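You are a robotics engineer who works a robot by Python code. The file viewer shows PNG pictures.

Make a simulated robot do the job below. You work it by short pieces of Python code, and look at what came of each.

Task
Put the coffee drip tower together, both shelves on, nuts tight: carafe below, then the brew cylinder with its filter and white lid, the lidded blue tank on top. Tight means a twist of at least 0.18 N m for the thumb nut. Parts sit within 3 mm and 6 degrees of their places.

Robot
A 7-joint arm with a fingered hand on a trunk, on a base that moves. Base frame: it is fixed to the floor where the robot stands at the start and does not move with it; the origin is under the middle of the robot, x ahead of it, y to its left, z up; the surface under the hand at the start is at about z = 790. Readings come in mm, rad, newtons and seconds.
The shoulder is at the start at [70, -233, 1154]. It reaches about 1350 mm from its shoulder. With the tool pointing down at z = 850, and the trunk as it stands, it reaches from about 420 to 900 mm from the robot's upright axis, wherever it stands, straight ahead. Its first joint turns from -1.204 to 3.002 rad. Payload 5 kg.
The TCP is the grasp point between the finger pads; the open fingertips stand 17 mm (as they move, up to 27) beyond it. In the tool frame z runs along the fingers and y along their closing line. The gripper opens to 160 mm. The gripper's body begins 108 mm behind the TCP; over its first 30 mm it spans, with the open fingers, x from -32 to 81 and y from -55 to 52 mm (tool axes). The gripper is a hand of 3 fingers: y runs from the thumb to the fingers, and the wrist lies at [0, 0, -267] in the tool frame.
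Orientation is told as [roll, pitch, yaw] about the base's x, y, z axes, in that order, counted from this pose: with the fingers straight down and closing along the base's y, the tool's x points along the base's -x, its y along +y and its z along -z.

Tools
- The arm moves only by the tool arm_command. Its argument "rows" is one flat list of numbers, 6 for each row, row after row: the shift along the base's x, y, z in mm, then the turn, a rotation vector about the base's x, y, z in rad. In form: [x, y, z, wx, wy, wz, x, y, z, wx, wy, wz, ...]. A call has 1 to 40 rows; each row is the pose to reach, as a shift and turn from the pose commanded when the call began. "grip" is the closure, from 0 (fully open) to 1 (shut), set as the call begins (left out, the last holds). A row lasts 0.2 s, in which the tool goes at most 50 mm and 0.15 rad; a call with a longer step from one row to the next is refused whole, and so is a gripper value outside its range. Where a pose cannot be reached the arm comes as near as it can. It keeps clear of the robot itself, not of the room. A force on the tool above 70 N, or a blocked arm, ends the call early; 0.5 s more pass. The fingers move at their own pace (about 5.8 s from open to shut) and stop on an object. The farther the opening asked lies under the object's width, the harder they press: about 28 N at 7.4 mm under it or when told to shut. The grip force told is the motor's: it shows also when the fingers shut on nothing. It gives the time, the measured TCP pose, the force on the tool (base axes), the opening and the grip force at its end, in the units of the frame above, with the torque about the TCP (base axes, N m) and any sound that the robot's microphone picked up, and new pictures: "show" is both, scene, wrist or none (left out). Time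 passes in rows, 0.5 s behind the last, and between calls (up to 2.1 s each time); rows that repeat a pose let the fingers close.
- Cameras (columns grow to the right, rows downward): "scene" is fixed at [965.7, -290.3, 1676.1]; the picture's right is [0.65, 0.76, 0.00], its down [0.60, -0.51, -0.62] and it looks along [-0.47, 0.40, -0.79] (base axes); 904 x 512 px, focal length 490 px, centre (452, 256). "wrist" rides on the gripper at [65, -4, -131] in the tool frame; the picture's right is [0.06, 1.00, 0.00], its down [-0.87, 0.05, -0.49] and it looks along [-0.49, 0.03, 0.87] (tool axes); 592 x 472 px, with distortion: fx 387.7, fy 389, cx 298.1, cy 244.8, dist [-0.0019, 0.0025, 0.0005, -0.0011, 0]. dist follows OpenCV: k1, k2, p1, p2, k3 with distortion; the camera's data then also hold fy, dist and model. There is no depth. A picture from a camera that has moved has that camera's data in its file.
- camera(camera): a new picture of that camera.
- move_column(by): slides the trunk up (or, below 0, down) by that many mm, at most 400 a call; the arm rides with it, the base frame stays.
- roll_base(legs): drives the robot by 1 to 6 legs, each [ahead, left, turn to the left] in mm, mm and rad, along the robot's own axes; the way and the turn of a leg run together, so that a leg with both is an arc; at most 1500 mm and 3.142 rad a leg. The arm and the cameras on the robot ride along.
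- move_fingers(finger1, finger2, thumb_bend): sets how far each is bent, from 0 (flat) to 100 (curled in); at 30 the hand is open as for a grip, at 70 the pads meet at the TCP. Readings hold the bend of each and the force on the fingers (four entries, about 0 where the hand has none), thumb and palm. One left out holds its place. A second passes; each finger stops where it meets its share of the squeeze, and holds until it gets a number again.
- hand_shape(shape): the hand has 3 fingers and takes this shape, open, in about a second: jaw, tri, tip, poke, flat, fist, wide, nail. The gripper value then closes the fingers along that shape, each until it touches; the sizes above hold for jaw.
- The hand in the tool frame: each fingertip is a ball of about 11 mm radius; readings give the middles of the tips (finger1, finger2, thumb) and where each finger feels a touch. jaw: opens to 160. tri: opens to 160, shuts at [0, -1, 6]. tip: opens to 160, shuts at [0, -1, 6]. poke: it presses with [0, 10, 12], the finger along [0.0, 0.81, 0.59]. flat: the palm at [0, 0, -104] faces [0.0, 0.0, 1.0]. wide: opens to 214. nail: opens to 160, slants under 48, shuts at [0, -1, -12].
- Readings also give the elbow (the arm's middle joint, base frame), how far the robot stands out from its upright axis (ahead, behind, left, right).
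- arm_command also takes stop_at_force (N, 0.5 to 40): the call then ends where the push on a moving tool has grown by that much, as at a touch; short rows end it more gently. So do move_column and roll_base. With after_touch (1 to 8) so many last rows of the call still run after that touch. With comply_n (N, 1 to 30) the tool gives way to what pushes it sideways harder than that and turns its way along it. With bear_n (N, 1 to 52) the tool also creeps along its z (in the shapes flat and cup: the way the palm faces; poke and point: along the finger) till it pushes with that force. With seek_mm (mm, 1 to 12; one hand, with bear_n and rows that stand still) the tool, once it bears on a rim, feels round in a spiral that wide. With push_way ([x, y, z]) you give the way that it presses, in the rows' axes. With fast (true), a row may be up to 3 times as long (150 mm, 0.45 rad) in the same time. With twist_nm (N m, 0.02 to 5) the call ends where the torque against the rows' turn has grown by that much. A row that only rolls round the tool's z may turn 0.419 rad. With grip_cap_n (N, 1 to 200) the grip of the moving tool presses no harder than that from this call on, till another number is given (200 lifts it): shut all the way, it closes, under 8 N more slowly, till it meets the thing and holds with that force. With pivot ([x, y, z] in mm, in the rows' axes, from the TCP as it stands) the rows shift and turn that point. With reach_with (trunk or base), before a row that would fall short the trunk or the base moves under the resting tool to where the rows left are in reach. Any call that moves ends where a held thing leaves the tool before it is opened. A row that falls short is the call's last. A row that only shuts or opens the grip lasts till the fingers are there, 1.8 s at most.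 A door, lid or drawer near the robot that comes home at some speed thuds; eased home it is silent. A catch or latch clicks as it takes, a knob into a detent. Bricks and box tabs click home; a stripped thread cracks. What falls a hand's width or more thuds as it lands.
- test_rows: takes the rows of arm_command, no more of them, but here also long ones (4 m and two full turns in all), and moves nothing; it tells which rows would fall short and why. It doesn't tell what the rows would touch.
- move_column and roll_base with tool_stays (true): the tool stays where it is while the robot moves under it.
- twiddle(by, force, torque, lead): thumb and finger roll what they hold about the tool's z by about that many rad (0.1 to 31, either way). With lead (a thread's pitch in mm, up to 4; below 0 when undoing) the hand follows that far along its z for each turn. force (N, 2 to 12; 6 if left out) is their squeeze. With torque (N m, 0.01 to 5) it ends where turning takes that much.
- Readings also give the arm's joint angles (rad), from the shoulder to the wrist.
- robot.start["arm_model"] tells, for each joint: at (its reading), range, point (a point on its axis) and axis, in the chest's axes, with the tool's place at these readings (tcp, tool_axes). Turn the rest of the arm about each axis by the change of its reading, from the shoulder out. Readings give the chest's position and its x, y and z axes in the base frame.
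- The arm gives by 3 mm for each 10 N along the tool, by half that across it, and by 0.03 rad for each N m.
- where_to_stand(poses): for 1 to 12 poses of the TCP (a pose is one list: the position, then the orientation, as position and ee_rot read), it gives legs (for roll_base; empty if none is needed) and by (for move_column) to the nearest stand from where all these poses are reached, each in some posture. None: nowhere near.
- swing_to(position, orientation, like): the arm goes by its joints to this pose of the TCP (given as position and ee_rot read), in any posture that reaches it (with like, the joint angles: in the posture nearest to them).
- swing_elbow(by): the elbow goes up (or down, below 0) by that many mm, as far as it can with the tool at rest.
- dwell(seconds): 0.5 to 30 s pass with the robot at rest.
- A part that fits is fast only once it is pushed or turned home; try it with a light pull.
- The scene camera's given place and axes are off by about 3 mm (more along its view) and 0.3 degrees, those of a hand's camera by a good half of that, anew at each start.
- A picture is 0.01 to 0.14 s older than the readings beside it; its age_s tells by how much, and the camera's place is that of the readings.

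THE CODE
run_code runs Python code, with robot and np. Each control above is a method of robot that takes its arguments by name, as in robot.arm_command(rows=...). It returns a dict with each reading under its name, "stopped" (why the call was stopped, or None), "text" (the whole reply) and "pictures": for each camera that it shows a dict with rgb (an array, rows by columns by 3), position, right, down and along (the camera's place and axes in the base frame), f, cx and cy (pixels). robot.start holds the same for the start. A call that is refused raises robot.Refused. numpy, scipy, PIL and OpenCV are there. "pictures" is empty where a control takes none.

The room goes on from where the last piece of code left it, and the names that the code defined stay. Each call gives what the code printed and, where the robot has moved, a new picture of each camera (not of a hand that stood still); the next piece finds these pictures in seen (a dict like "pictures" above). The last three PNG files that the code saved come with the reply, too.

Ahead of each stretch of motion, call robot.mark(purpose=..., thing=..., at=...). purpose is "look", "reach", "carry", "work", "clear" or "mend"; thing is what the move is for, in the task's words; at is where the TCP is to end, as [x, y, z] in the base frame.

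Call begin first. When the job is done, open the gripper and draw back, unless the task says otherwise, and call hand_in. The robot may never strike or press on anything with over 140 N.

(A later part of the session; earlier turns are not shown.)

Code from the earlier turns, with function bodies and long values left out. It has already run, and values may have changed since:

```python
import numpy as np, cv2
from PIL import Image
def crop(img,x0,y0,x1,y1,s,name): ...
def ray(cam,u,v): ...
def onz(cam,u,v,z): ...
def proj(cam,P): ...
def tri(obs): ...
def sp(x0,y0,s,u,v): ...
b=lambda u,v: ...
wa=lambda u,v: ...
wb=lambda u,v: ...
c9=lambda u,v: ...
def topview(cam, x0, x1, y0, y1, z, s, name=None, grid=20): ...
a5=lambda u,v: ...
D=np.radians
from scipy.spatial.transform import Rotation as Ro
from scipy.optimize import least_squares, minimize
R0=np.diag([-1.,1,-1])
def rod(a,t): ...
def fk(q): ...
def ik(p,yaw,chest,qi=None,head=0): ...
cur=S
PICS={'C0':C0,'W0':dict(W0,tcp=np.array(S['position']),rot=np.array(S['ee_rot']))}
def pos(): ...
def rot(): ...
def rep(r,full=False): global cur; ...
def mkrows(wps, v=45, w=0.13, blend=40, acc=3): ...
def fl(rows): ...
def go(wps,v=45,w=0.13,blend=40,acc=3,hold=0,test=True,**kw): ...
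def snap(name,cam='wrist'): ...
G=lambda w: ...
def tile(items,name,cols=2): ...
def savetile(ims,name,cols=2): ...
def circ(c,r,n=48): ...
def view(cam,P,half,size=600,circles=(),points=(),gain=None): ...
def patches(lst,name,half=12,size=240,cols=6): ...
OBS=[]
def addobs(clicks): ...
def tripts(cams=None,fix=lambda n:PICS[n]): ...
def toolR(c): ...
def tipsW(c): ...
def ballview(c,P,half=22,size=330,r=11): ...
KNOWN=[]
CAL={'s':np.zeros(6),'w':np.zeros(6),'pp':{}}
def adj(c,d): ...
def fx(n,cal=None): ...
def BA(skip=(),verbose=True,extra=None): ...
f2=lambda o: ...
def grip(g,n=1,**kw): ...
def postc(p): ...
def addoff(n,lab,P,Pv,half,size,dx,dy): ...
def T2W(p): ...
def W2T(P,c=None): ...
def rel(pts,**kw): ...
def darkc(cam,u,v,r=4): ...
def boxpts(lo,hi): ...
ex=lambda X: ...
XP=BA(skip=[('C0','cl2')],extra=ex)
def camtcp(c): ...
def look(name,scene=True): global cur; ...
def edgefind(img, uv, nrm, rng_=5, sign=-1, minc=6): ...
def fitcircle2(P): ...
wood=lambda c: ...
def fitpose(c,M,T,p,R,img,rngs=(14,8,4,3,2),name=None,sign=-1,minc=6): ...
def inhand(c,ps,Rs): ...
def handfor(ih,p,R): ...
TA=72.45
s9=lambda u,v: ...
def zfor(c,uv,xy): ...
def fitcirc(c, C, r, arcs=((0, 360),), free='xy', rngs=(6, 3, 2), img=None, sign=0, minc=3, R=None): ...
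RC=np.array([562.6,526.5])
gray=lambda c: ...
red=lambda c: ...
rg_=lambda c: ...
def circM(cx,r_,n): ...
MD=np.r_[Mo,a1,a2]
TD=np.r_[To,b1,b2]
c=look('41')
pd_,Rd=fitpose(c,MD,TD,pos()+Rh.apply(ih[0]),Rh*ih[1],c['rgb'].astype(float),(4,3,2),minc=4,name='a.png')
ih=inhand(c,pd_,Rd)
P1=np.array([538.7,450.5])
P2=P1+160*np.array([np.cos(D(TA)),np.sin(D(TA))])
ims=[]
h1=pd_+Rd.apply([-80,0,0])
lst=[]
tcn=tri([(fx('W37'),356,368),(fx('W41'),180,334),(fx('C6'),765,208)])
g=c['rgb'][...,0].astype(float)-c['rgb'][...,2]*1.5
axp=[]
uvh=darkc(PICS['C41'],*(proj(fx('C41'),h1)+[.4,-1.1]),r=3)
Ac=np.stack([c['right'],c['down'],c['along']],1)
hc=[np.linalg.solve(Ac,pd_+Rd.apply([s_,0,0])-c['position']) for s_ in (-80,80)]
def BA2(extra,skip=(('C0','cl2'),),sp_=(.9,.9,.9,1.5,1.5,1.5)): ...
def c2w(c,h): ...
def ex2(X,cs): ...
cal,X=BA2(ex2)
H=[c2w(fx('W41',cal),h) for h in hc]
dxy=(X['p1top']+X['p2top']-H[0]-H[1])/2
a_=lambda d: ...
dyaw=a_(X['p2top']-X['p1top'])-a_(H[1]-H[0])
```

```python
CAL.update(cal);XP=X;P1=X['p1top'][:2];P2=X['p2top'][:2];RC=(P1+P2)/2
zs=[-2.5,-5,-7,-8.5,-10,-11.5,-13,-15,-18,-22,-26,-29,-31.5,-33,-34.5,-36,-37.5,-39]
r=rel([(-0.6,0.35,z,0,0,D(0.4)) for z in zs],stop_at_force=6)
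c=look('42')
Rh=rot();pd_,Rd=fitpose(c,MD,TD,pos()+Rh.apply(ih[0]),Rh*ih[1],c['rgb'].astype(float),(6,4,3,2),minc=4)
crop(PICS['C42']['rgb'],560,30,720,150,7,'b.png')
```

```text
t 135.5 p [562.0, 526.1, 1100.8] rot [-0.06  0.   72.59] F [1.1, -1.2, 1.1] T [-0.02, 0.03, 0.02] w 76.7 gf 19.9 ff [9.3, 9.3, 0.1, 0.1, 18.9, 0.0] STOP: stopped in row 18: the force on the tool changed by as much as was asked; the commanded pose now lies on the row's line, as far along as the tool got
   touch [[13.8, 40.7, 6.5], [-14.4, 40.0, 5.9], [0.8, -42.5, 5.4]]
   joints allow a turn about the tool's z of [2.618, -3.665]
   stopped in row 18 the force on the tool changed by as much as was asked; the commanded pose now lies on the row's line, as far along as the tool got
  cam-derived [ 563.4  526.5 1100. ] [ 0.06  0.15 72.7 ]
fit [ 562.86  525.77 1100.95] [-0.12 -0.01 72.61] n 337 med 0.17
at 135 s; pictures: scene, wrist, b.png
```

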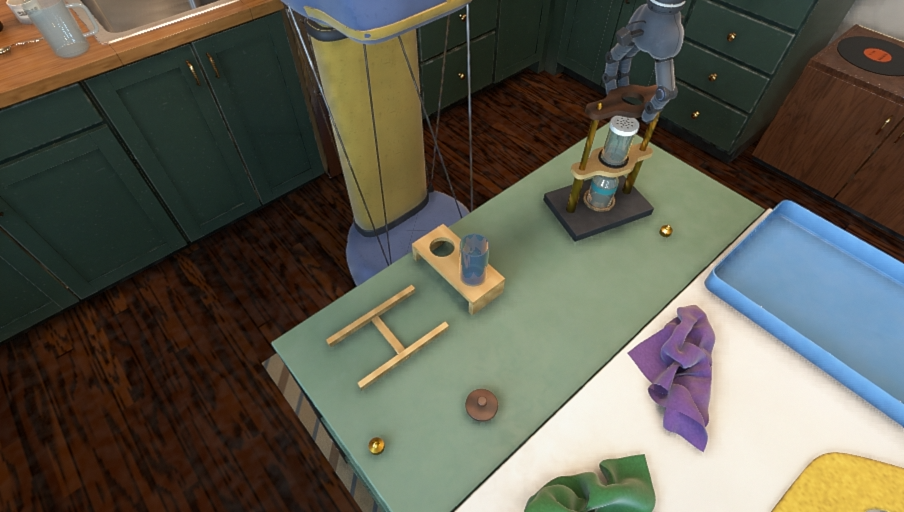

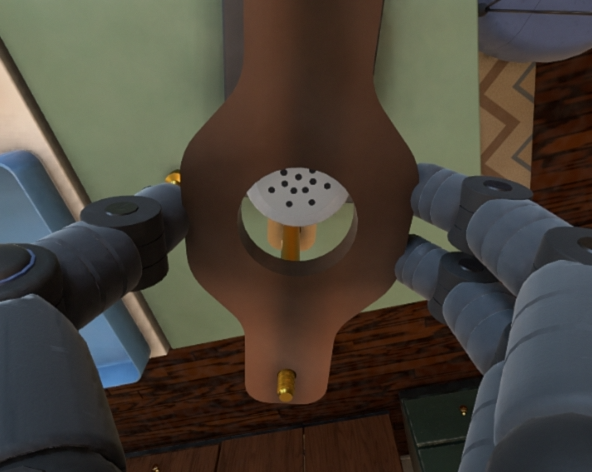

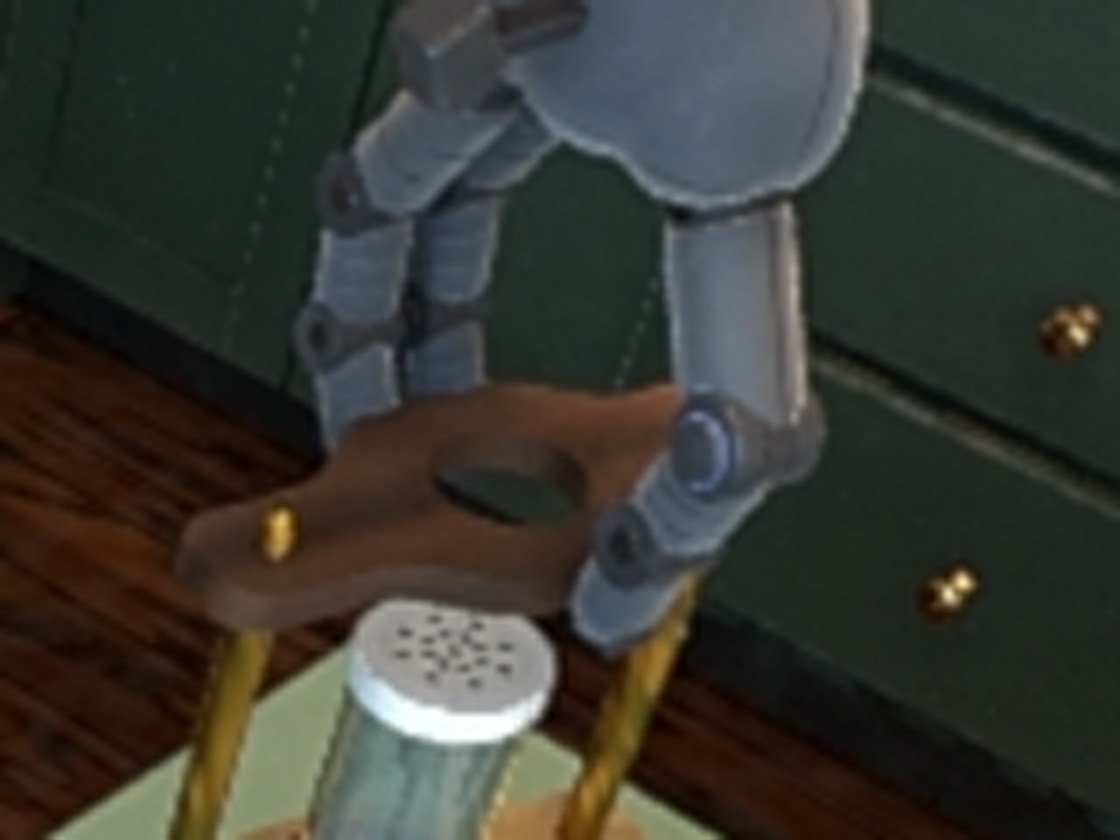

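```python
print(tri([(fx('W7'),235,375),(fx('W9'),247,322),(fx('C6'),*sp(530,60,6,829,1000)),(fx('W18'),96,229)]))
print(tri([(fx('W38'),176,357),(fx('C6'),*sp(340,360,5,178,425)),(fx('W39'),138,466)]))
NA=np.array([719.5,584]);NB=np.array([681,-216.5])
def nutc(p,z0=790): return [((*p,z0),13),((*p,z0+14),13),((*p,z0+20),5),((*p,z0+25),5.5)]
savetile([view(fx(n),(*p,805),26,500,nutc(p)) for n,p in (('W7',NA),('W9',NA),('C6',NA),('W38',NB),('W39',NB),('C6',NB))],'a.png',3)
```

```text
(array([721.4, 583.1, 813.5]), [0.8, 0.7, 0.7, 0.8])
(array([ 683.3, -220.5,  810.8]), [0.3, 0.7, 0.8])
at 135 s; pictures: a.png
```

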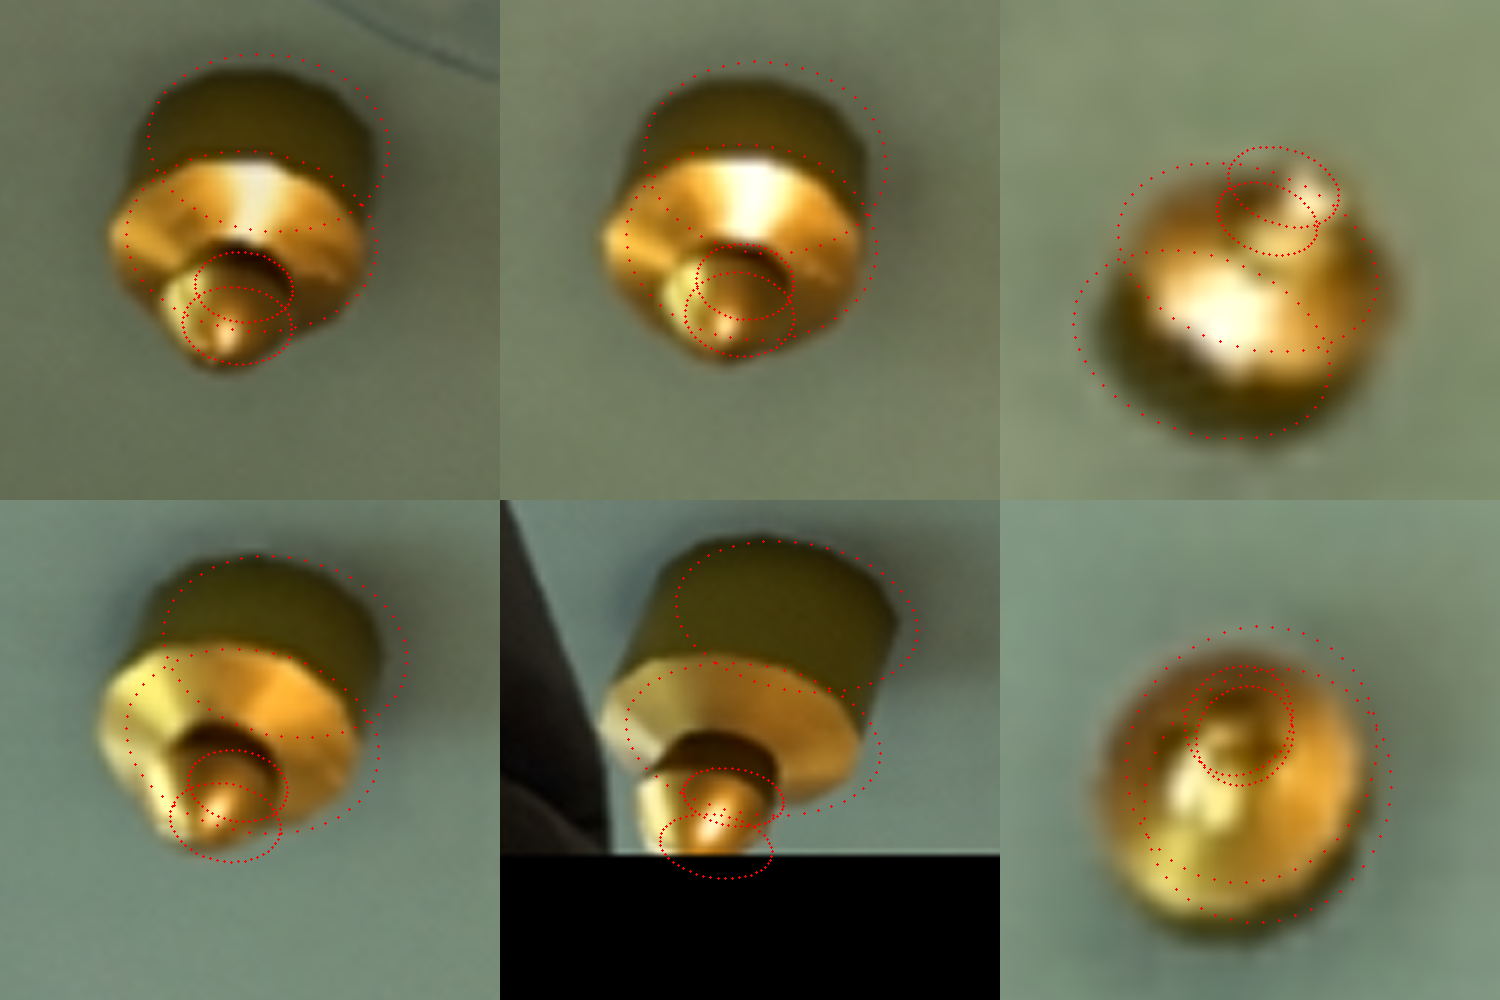

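```python
def armpts():
    J=fk(np.array(cur['joint angles']))[2];return np.array(cur['chest position'])+J@np.array(cur['chest axes'])
NA=np.array([722,583.3]);NB=np.array([681,-219])
robot.mark(purpose='clear',thing='upper shelf',at=[563,526,1150])
grip(G(96))
p=pos()
go([((p[0],p[1],1150),72.6)],v=30)
c=look('43')
pd_,Rd=fitpose(c,MD[:-24],TD[:-24],[*RC,1101],Ro.from_euler('z',D(TA)),c['rgb'].astype(float),(5,3,2),minc=4,name='a.png')
robot.mark(purpose='reach',thing='thumb nut',at=[723,585,808])
tg=NA-Ro.from_euler('z',D(150)).apply(R0@[-0.5,2.6,0])[:2]
go([((p[0]+40,p[1]+10,1160),None),((tg[0],tg[1],1140),None),((tg[0],tg[1],900),150),((tg[0],tg[1],860),150)],blend=60,v=38,grip=G(42))
c=look('44');print(armpts(),cur['fingertips'])
savetile([view(c,(*NA,805),26,700,nutc(NA))],'b.png',1)
```

```text
t 137.0 p [562.0, 526.4, 1100.3] rot [-0.06  0.   72.59] F [1.2, 0.2, 0.7] T [-0.04, -0.01, -0.01] w 94.1 gf 0.0 ff [0.0, 0.0, 0.1, 0.0, 0.0, 0.1]  
   mean force [-0.19, -0.32, 0.62]
   joints allow a turn about the tool's z of [2.618, -3.665]
t 138.2 p [562.1, 528.4, 1149.8] rot [-0.06  0.   72.59] F [-1.1, 0.3, 0.7] T [-0.01, -0.04, 0.02] w 94.2 gf 0.0 ff [0.0, 0.0, 0.0, 0.1, 0.0, 0.0]  
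   joints allow a turn about the tool's z of [2.618, -3.665]
  cam-derived [ 560.7  529.2 1150.4] [ 0.07 -0.02 72.77]
fit [ 562.05  526.57 1101.88] [-0.14 -0.17 72.7 ] n 348 med 0.15
t 141.4 p [726.9, 581.9, 859.7] rot [ -0.06   0.06 149.54] F [0.8, 0.4, 0.0] T [0.0, -0.02, -0.01] w 41.1 gf 0.0 ff [0.0, 0.1, 0.1, 0.0, 0.1, 0.0]  
   joints allow a turn about the tool's z of [4.538, -1.92]
  cam-derived [727.1 582.3 861.1] [ -0.03   0.08 149.6 ]
[[ -26.8    272.704 1413.802]
 [ -26.132  184.704 1413.73 ]
 [ 141.223  200.62  1425.329]
 [ 530.436  267.531 1429.314]
 [ 706.936  586.768 1209.57 ]
 [ 733.438  581.076 1119.392]
 [ 733.044  581.199 1064.383]] [[14.9, 32.4, 7.3], [-14.5, 30.7, 6.2], [-0.2, -32.8, 4.8]]
at 141 s; pictures: scene, wrist, a.png, b.png
```

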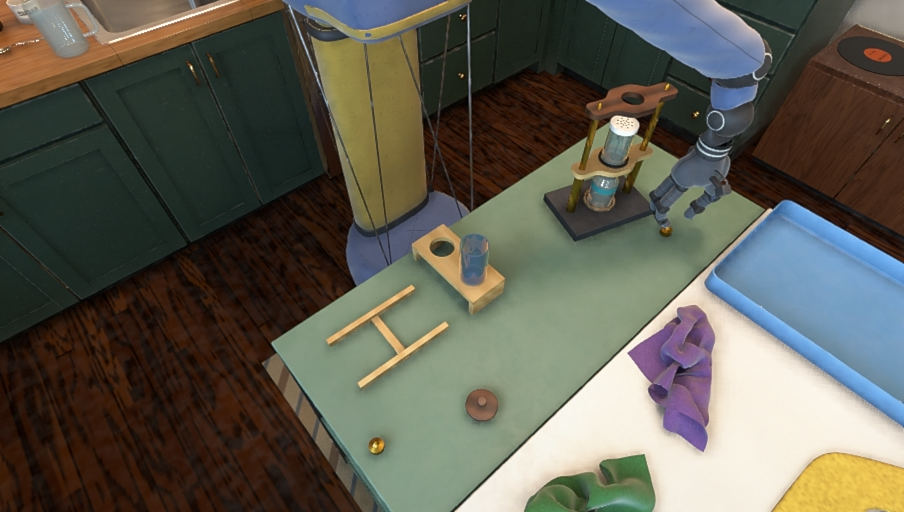

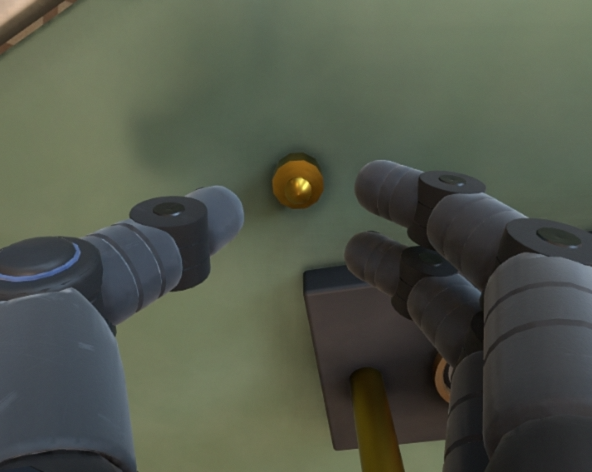

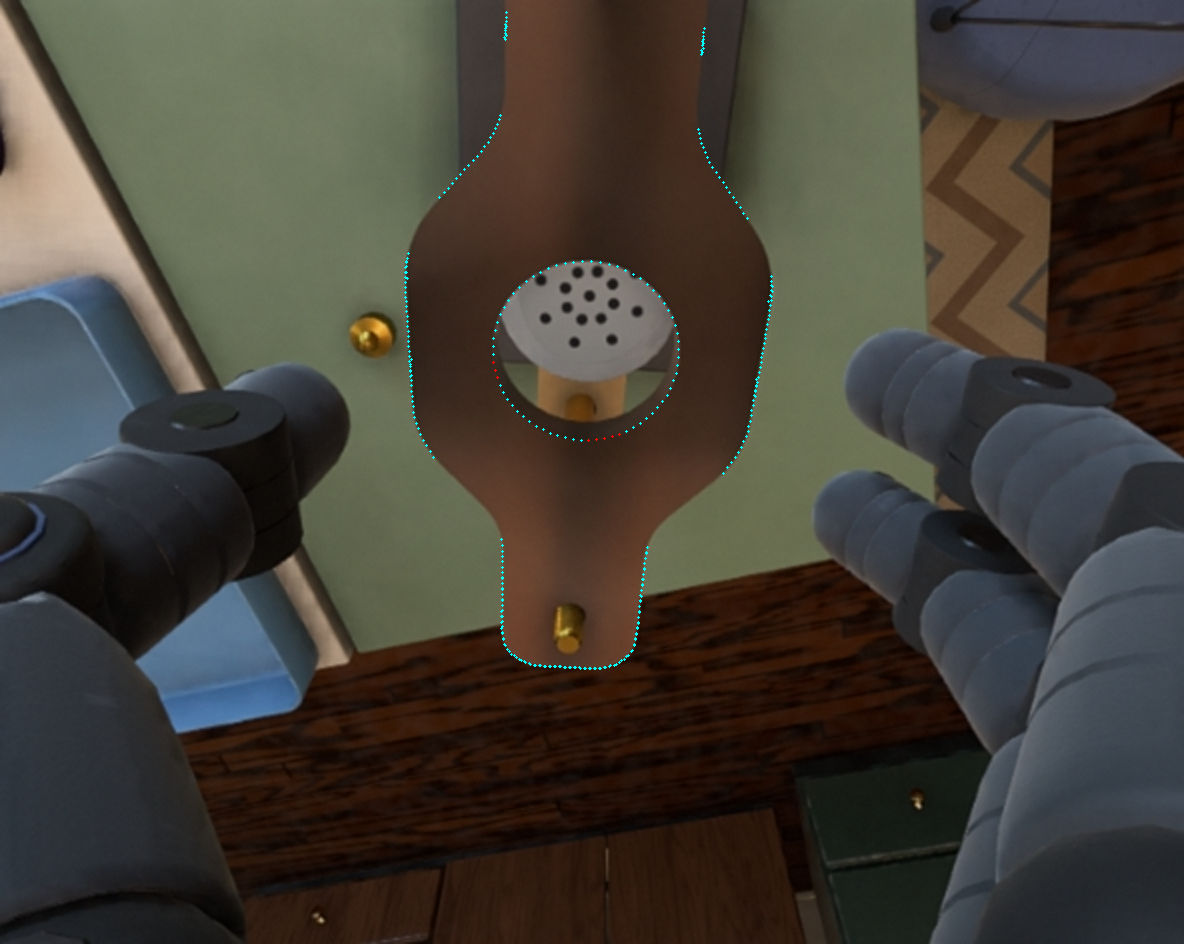

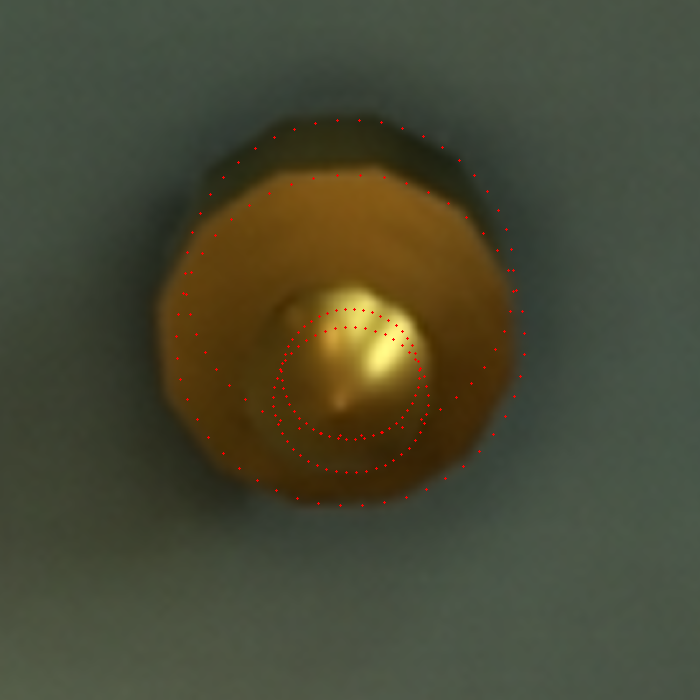

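```python
yel=lambda c:c['rgb'][...,0].astype(float)-c['rgb'][...,2]
kn=fitcirc(c,[722.8,584,804],13.2,free='xyr',img=yel(c),sign=-1,rngs=(3,2))
tg=kn[:2]-Ro.from_euler('z',D(150)).apply(R0@[-0.4,2.9,0])[:2];d=tg-pos()[:2];print(d)
zs=[-5,-10,-15,-20,-25,-30,-35,-40,-44,-47.5,-50,-52,-53.3]
r=rel([(d[0]*min(1,-z/15),d[1]*min(1,-z/15),z) for z in zs],stop_at_force=3,grip=G(34))
c=look('45');print(cur['fingertips'])
kn=fitcirc(c,kn[:3],kn[3],free='xyz',img=yel(c),sign=-1,rngs=(8,4,2));print(W2T(kn[:3]))
savetile([view(c,kn[:3],30,700,[(kn[:3],kn[3]),(kn[:3]-[0,0,14],kn[3])]),view(fx('C45'),kn[:3],60,700)],'b.png')
```

```text
circle [722.71 584.04 804.    13.25] n 120 / 120 med 0.15
[-2.542  4.023]
t 144.7 p [722.0, 585.9, 808.8] rot [ -0.17   0.17 150.11] F [-0.5, 0.0, -0.9] T [0.01, 0.0, 0.02] w 35.1 gf 0.1 ff [0.0, 0.0, 0.0, 0.0, 0.2, 0.0] STOP: stopped in row 13: the force on the tool changed by as much as was asked; the commanded pose now lies on the row's line, as far along as the tool got
   joints allow a turn about the tool's z of [4.538, -1.92]
   stopped in row 13 the force on the tool changed by as much as was asked; the commanded pose now lies on the row's line, as far along as the tool got
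  cam-derived [723.6 586.7 807.3] [ -0.15   0.06 150.1 ]
[[15.0, 26.6, 6.3], [-14.8, 27.5, 6.3], [-0.2, -29.2, 5.8]]
circle [723.25 584.17 802.26  13.25] n 120 / 120 med 0.2
[0.944 2.349 5.077]
at 145 s; pictures: scene, wrist, b.png
```

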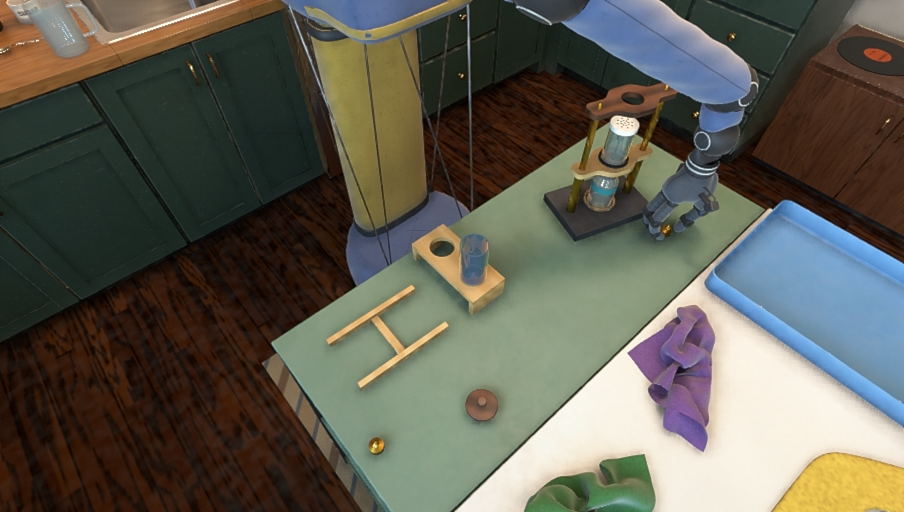

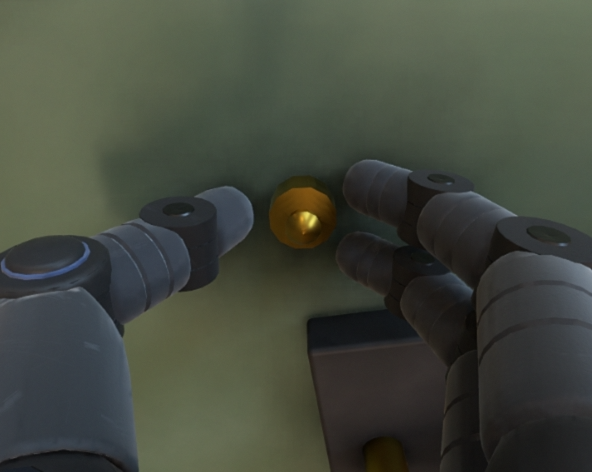

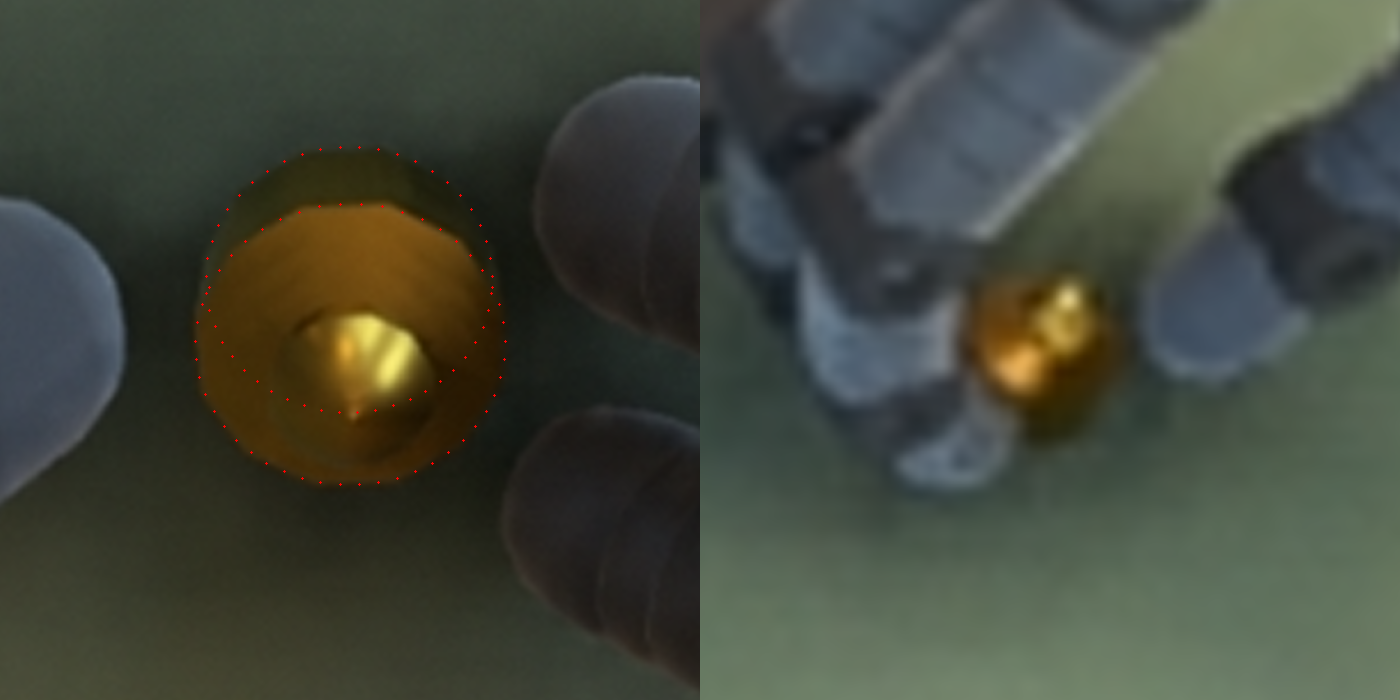

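```python
d=rot().apply(R0@[1.2,-0.4,0.7])
r=rel([d]*6,grip=1.0,grip_cap_n=14);print(r['fingertips'])
c=look('46')
kn=fitcirc(c,kn[:3],kn[3],((100,200),(280,380)),free='xyz',img=yel(c),sign=-1,rngs=(8,4,2));print(W2T(kn[:3]))
savetile([view(c,kn[:3],30,700,[(kn[:3],kn[3]),(kn[:3]-[0,0,14],kn[3])],points=[kn[:3]+[0,0,14]]),view(fx('C46'),kn[:3],60,700)],'b.png')
```

```text
t 146.3 p [722.5, 587.1, 808.3] rot [ -0.29   0.17 150.11] F [1.0, 0.4, 1.7] T [0.02, 0.03, 0.04] w 17.4 gf 14.5 ff [6.1, 5.2, 0.1, 0.0, 13.0, 0.0]  
   mean force [0.31, 0.65, 2.43]
   touch [[10.5, 11.0, 5.2], [-8.8, 12.1, 6.4], [0.2, -10.1, 6.1]]
   joints allow a turn about the tool's z of [4.538, -1.92]
[[14.6, 19.3, 5.9], [-14.2, 19.0, 5.0], [0.3, -18.9, 3.9]]
  cam-derived [723.5 585.3 807.9] [ -0.11   0.1  150.11]
circle [721.87 582.3  803.36  13.25] n 57 / 68 med 0.22
[0.076 3.47  4.524]
at 146 s; pictures: scene, wrist, b.png
```

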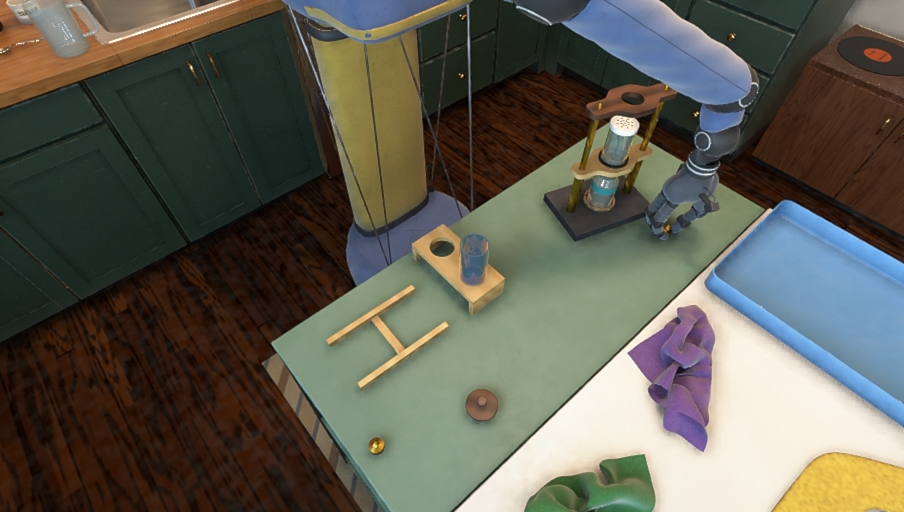

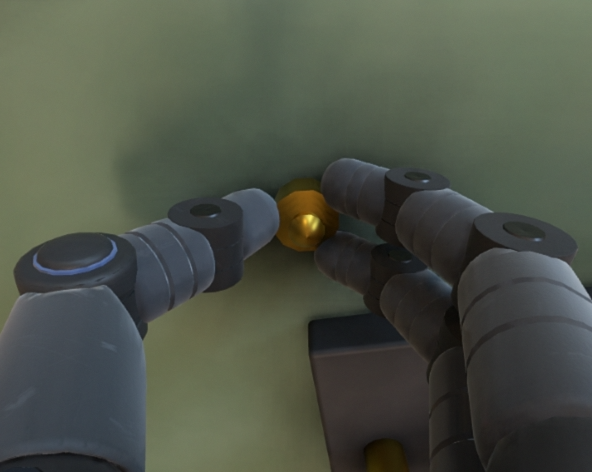

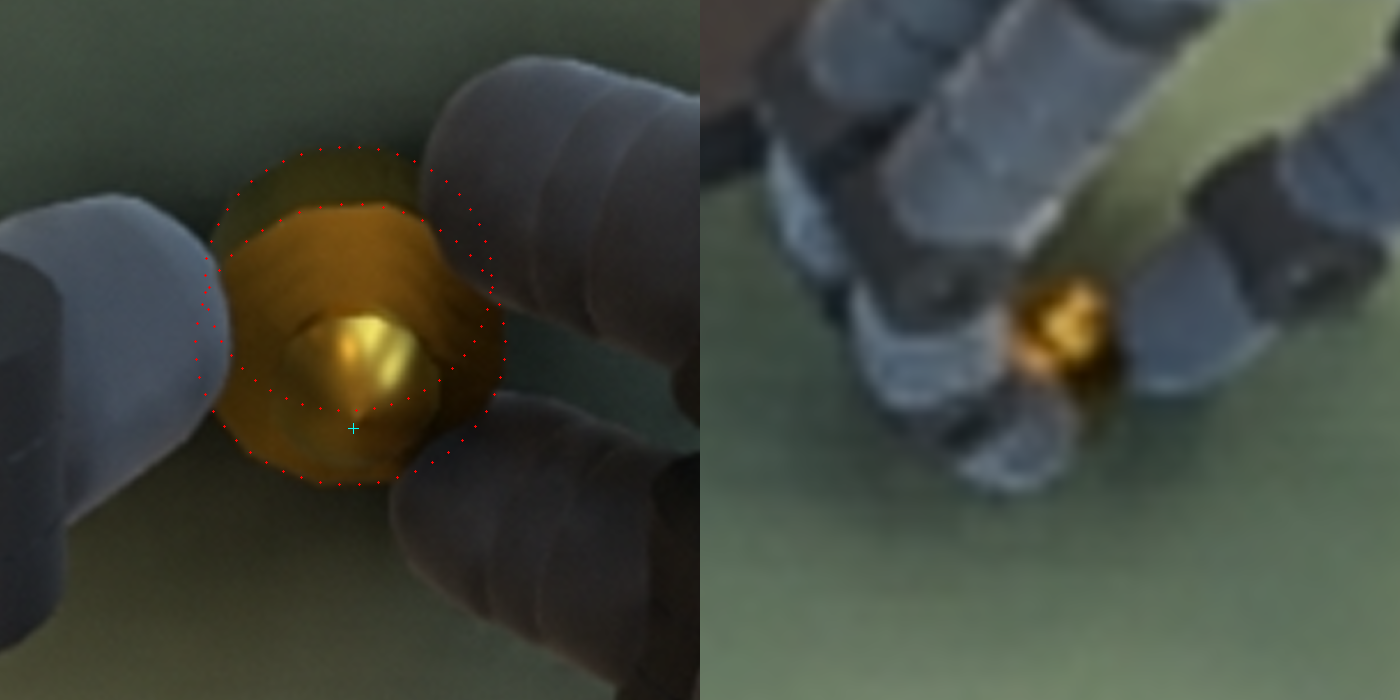

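```python
robot.mark(purpose='carry',thing='thumb nut',at=[584,604,1131])
Rt=Ro.from_euler('z',D(252));tg=P2-Rt.apply(R0@[0.1,3.5,0])[:2];p=pos()
go([((p[0],p[1],830),150),((p[0],p[1]+5,1180),None),((tg[0],tg[1],1180),Rt),((tg[0],tg[1],1140),Rt)],blend=55,v=34,acc=4)
c=look('47')
kn=fitcirc(c,T2W([0.1,3.5,4.5]),13.25,((210,290),(30,110)),free='xy',img=yel(c),sign=-1,rngs=(4,2));print(W2T(kn[:3]))
pd_,Rd=fitpose(c,MD[:-24],TD[:-24],[*RC,1101.4],Ro.from_euler('z',D(TA)),c['rgb'].astype(float),(6,4,3,2),minc=4,name='a.png')
savetile([view(c,kn[:3],30,700,[(kn[:3],kn[3]),(kn[:3]-[0,0,14],kn[3])],points=[kn[:3]+[0,0,12]]),view(fx('C47'),kn[:3],60,700)],'b.png')
```

```text
t 150.6 p [582.1, 603.7, 1138.4] rot [  -0.23   -0.11 -108.29] F [0.5, -0.3, -0.2] T [-0.01, -0.03, 0.0] w 16.2 gf 13.8 ff [6.2, 5.9, 0.0, 0.0, 11.9, 0.0]  
   touch [[11.2, 11.4, 6.0], [-10.0, 12.2, 5.8], [0.4, -9.1, 4.2]]
   joints allow a turn about the tool's z of [5.76, -0.524]
  cam-derived [ 583.2  605.2 1138.7] [  -0.07    0.11 -108.21]
circle [ 586.43  604.42 1134.18   13.25] n 51 / 54 med 0.26
[0.246 3.314 4.501]
fit [ 562.8   526.81 1101.79] [ 0.04  0.21 72.57] n 254 med 0.13
at 151 s; pictures: scene, wrist, a.png, b.png
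```

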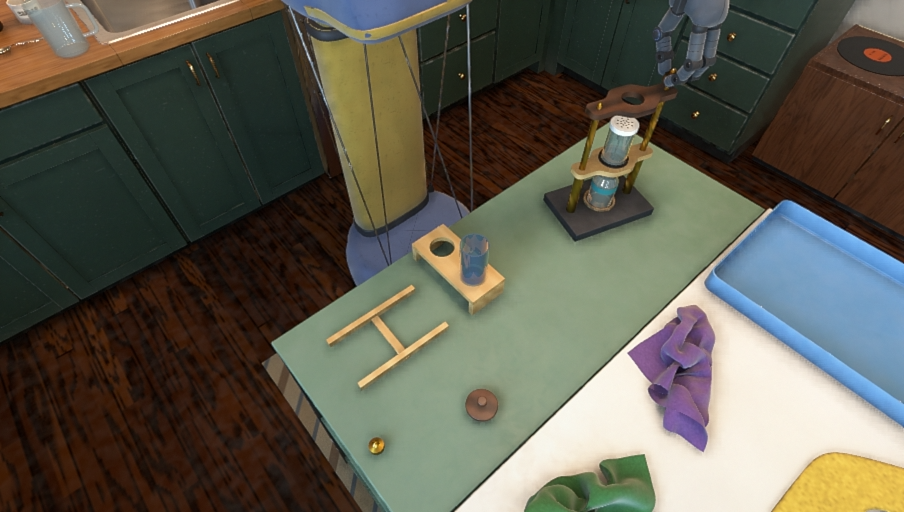

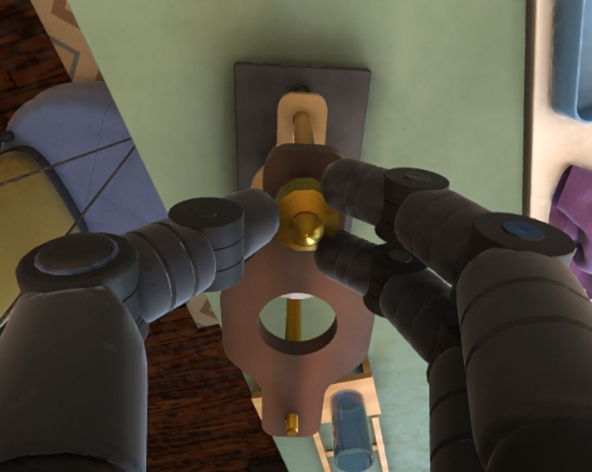

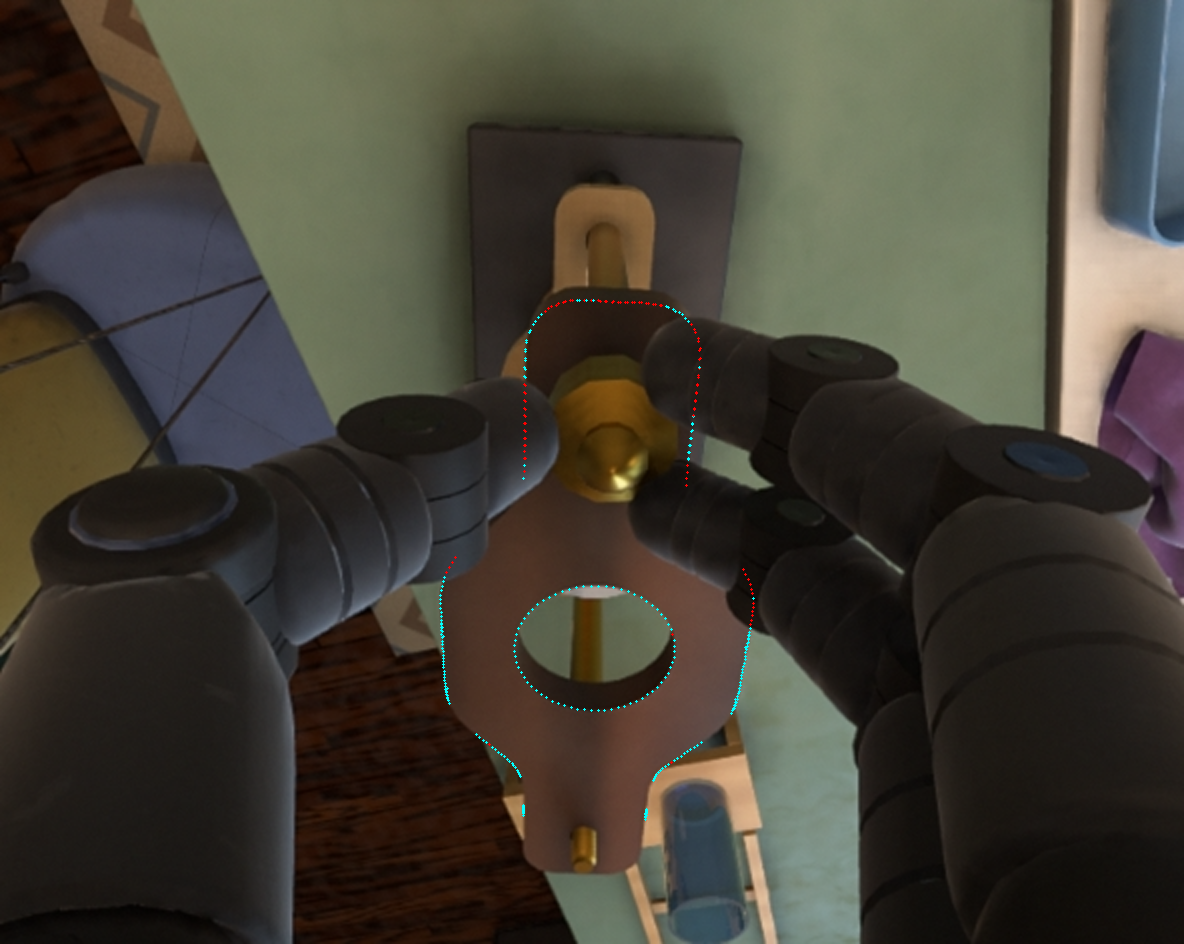

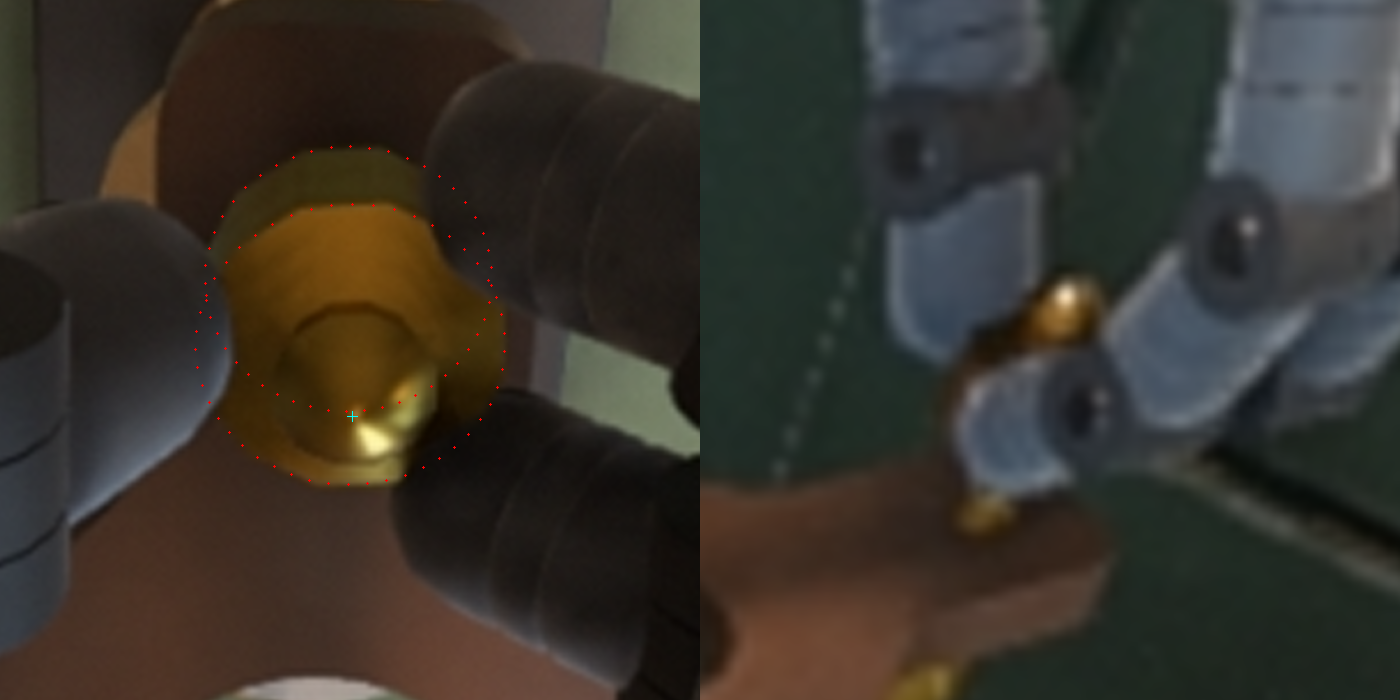

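```python
d=np.array([587.05,603.05])-kn[:2]
zs=[-1.5,-3,-4.2]+[-5.2-1.2*k for k in range(14)]
r=rel([(d[0],d[1],z) for z in zs],stop_at_force=4)
def nutlook(name,rimz=4.5,pic=True):
    global c,pd_,Rd,kn
    c=look(name);y=np.degrees(cur['ee_rot'][2])
    pd_,Rd=fitpose(c,MD[:-24],TD[:-24],[*RC,1101.4],Ro.from_euler('z',D(TA)),c['rgb'].astype(float),(6,4,3,2),minc=4)
    kn=fitcirc(c,T2W([0.2,3.3,rimz]),13.25,((y-45,y+25),(y+160,y+230)),free='xy',img=yel(c),sign=-1,rngs=(4,2));print('nut in tool',W2T(kn[:3]),'tcp over shelf',pos()[2]-pd_[2])
    if pic: savetile([view(c,kn[:3],30,700,[(kn[:3],kn[3]),(kn[:3]-[0,0,14],kn[3])],points=[kn[:3]+[0,0,12]]),view(fx('C'+name),kn[:3],60,700)],'b.png')
nutlook('48')
```

```text
t 154.0 p [585.0, 605.7, 1123.3] rot [  -0.23    0.   -108.29] F [-2.3, 0.6, 0.8] T [0.02, 0.04, 0.02] w 16.2 gf 14.1 ff [6.5, 5.4, 0.0, 0.1, 14.0, 0.0] STOP: stopped in row 15: the force on the tool changed by as much as was asked; the commanded pose now lies on the row's line, as far along as the tool got
   touch [[11.0, 10.4, 5.8], [-9.2, 11.4, 5.4], [0.3, -9.2, 4.6]]
   joints allow a turn about the tool's z of [5.76, -0.524]
   stopped in row 15 the force on the tool changed by as much as was asked; the commanded pose now lies on the row's line, as far along as the tool got
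  cam-derived [ 584.5  603.9 1123.5] [  -0.03   -0.01 -108.16]
fit [ 562.89  526.01 1101.29] [ 0.02  0.11 72.53] n 286 med 0.14
circle [ 587.25  603.12 1119.02   13.25] n 48 / 48 med 0.22
nut in tool [0.124 2.902 4.5  ] tcp over shelf 22.229395834350953
at 154 s; pictures: scene, wrist, b.png
```

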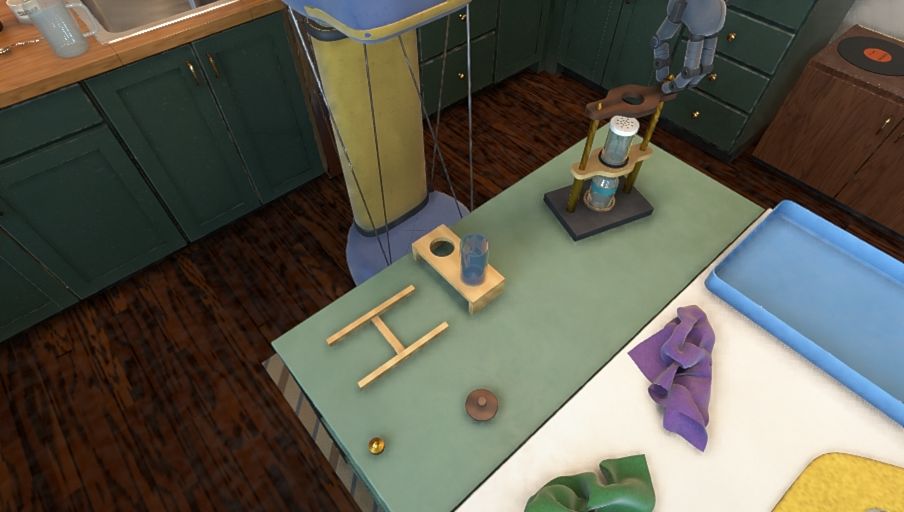

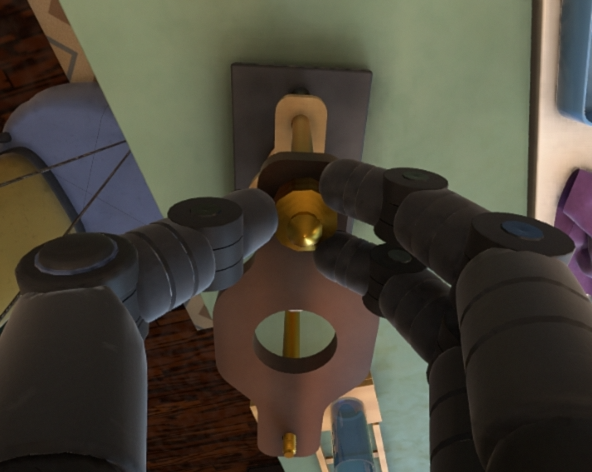

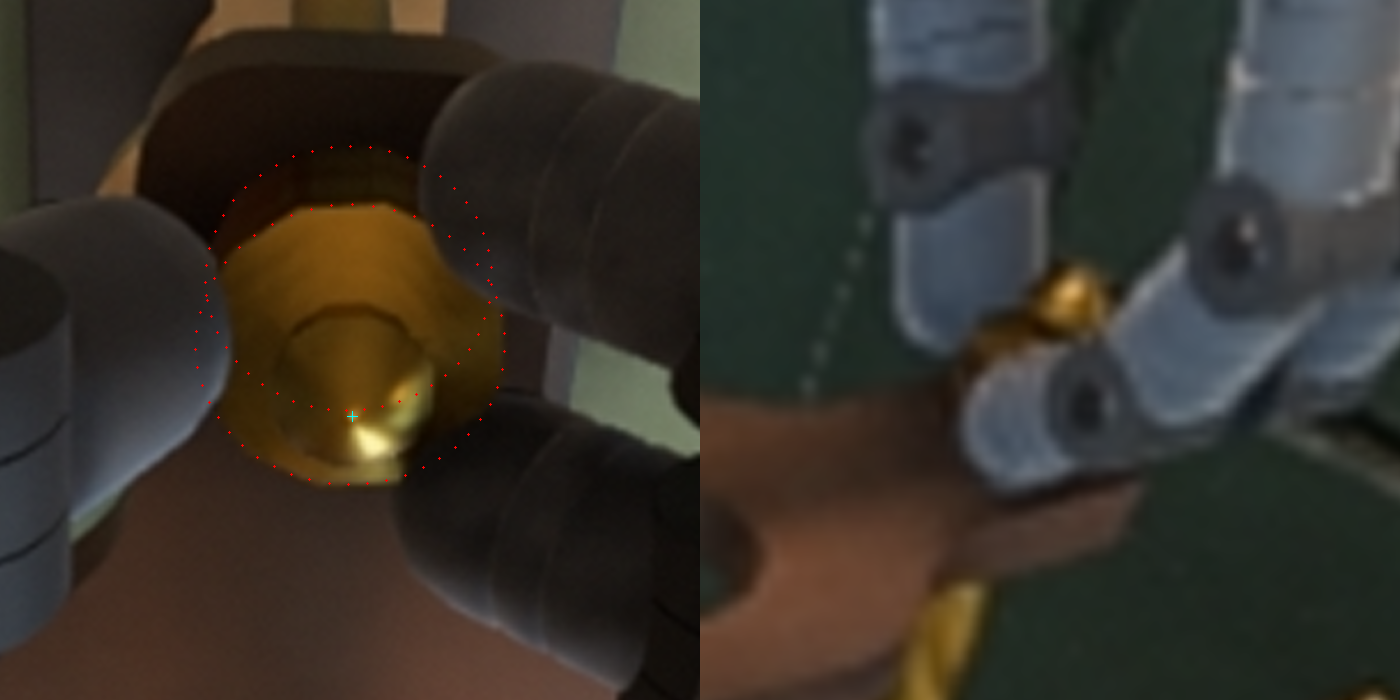

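```python
robot.mark(purpose='work',thing='thumb nut',at=[587,603,1120])
def turn(a,dz=0,dxy=(0,0),step=0.4,piv=(0.2,3.3,0),dz0=0,ease=True,**kw):
    # a>0: clockwise from above
    n=int(np.ceil(abs(a)/step))+(1 if ease else 0);s=np.ones(n)
    if ease and n>2: s[0]=s[-1]=.5
    s=np.cumsum(s)/s.sum()
    rows=[(dxy[0],dxy[1],dz0+dz*k,0,0,-a*k) for k in s]
    return rep(robot.arm_command(rows=fl(rows),pivot=fl(rot().apply(R0@np.array(piv,float))),**kw))
try:
    r=turn(5.5,dz=-1.2,dxy=(-0.4,0),dz0=-0.4,twist_nm=0.25)
    print(r['text'])
    nutlook('49')
except robot.Refused as e: print('refused',e)
```

```text
t 157.5 p [585.0, 601.5, 1122.9] rot [  0.23   0.   -63.83] F [-2.4, 0.5, -0.2] T [0.01, 0.04, 0.04] w 15.9 gf 13.9 ff [8.5, 6.0, 0.1, 0.1, 13.6, 0.1]  
   touch [[11.4, 12.4, 5.9], [-9.8, 10.8, 6.4], [-0.3, -9.4, 4.3]]
   joints allow a turn about the tool's z of [0.175, -5.76]
time: 157.5
position: [585.0, 601.5, 1122.9]
ee_rot: [0.004, 0.0, -1.114]
ft_force: [-2.4, 0.5, -0.2]
wrist_torque: [0.01, 0.04, 0.04]
grip_width: 15.9
finger_force: 13.9
shape: tip
bend: [66.0, 67.0, 67.0]
finger forces: [8.5, 6.0, 0.1, 0.1, 13.6, 0.1]
fingertips: [[15.3, 17.8, 6.1], [-15.0, 17.9, 5.3], [0.3, -19.3, 5.1]]
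touch: [[11.4, 12.4, 5.9], [-9.8, 10.8, 6.4], [-0.3, -9.4, 4.3]]
joint angles: [1.859, 0.07, -1.815, 1.66, -1.323, 0.271, 2.707]
elbow: [518.0, 189.9, 1561.9]
joints allow a turn about the tool's z of: [0.175, -5.76]
trunk travel left (down, up): [-802.0, 138.0]
robot x, y, heading: [-96.8, 420.2, 0.01]
stands out: [757.0, 282.0, 280.0, 318.0]
chest position: [-109.2, 418.3, 1413.5]
chest axes: [[0.9999, 0.0076, 0.0088], [-0.0076, 1.0, 0.0008], [-0.0088, -0.0009, 1.0]]
  cam-derived [ 583.8  601.2 1123.5] [  0.2   -0.12 -63.67]
fit [ 562.31  525.64 1101.79] [-0.15  0.44 72.52] n 227 med 0.14
circle [ 586.44  602.97 1118.97   13.25] n 48 / 48 med 0.19
nut in tool [0.43  3.184 4.499] tcp over shelf 21.67434206728626
at 157 s; pictures: scene, wrist, b.png
```

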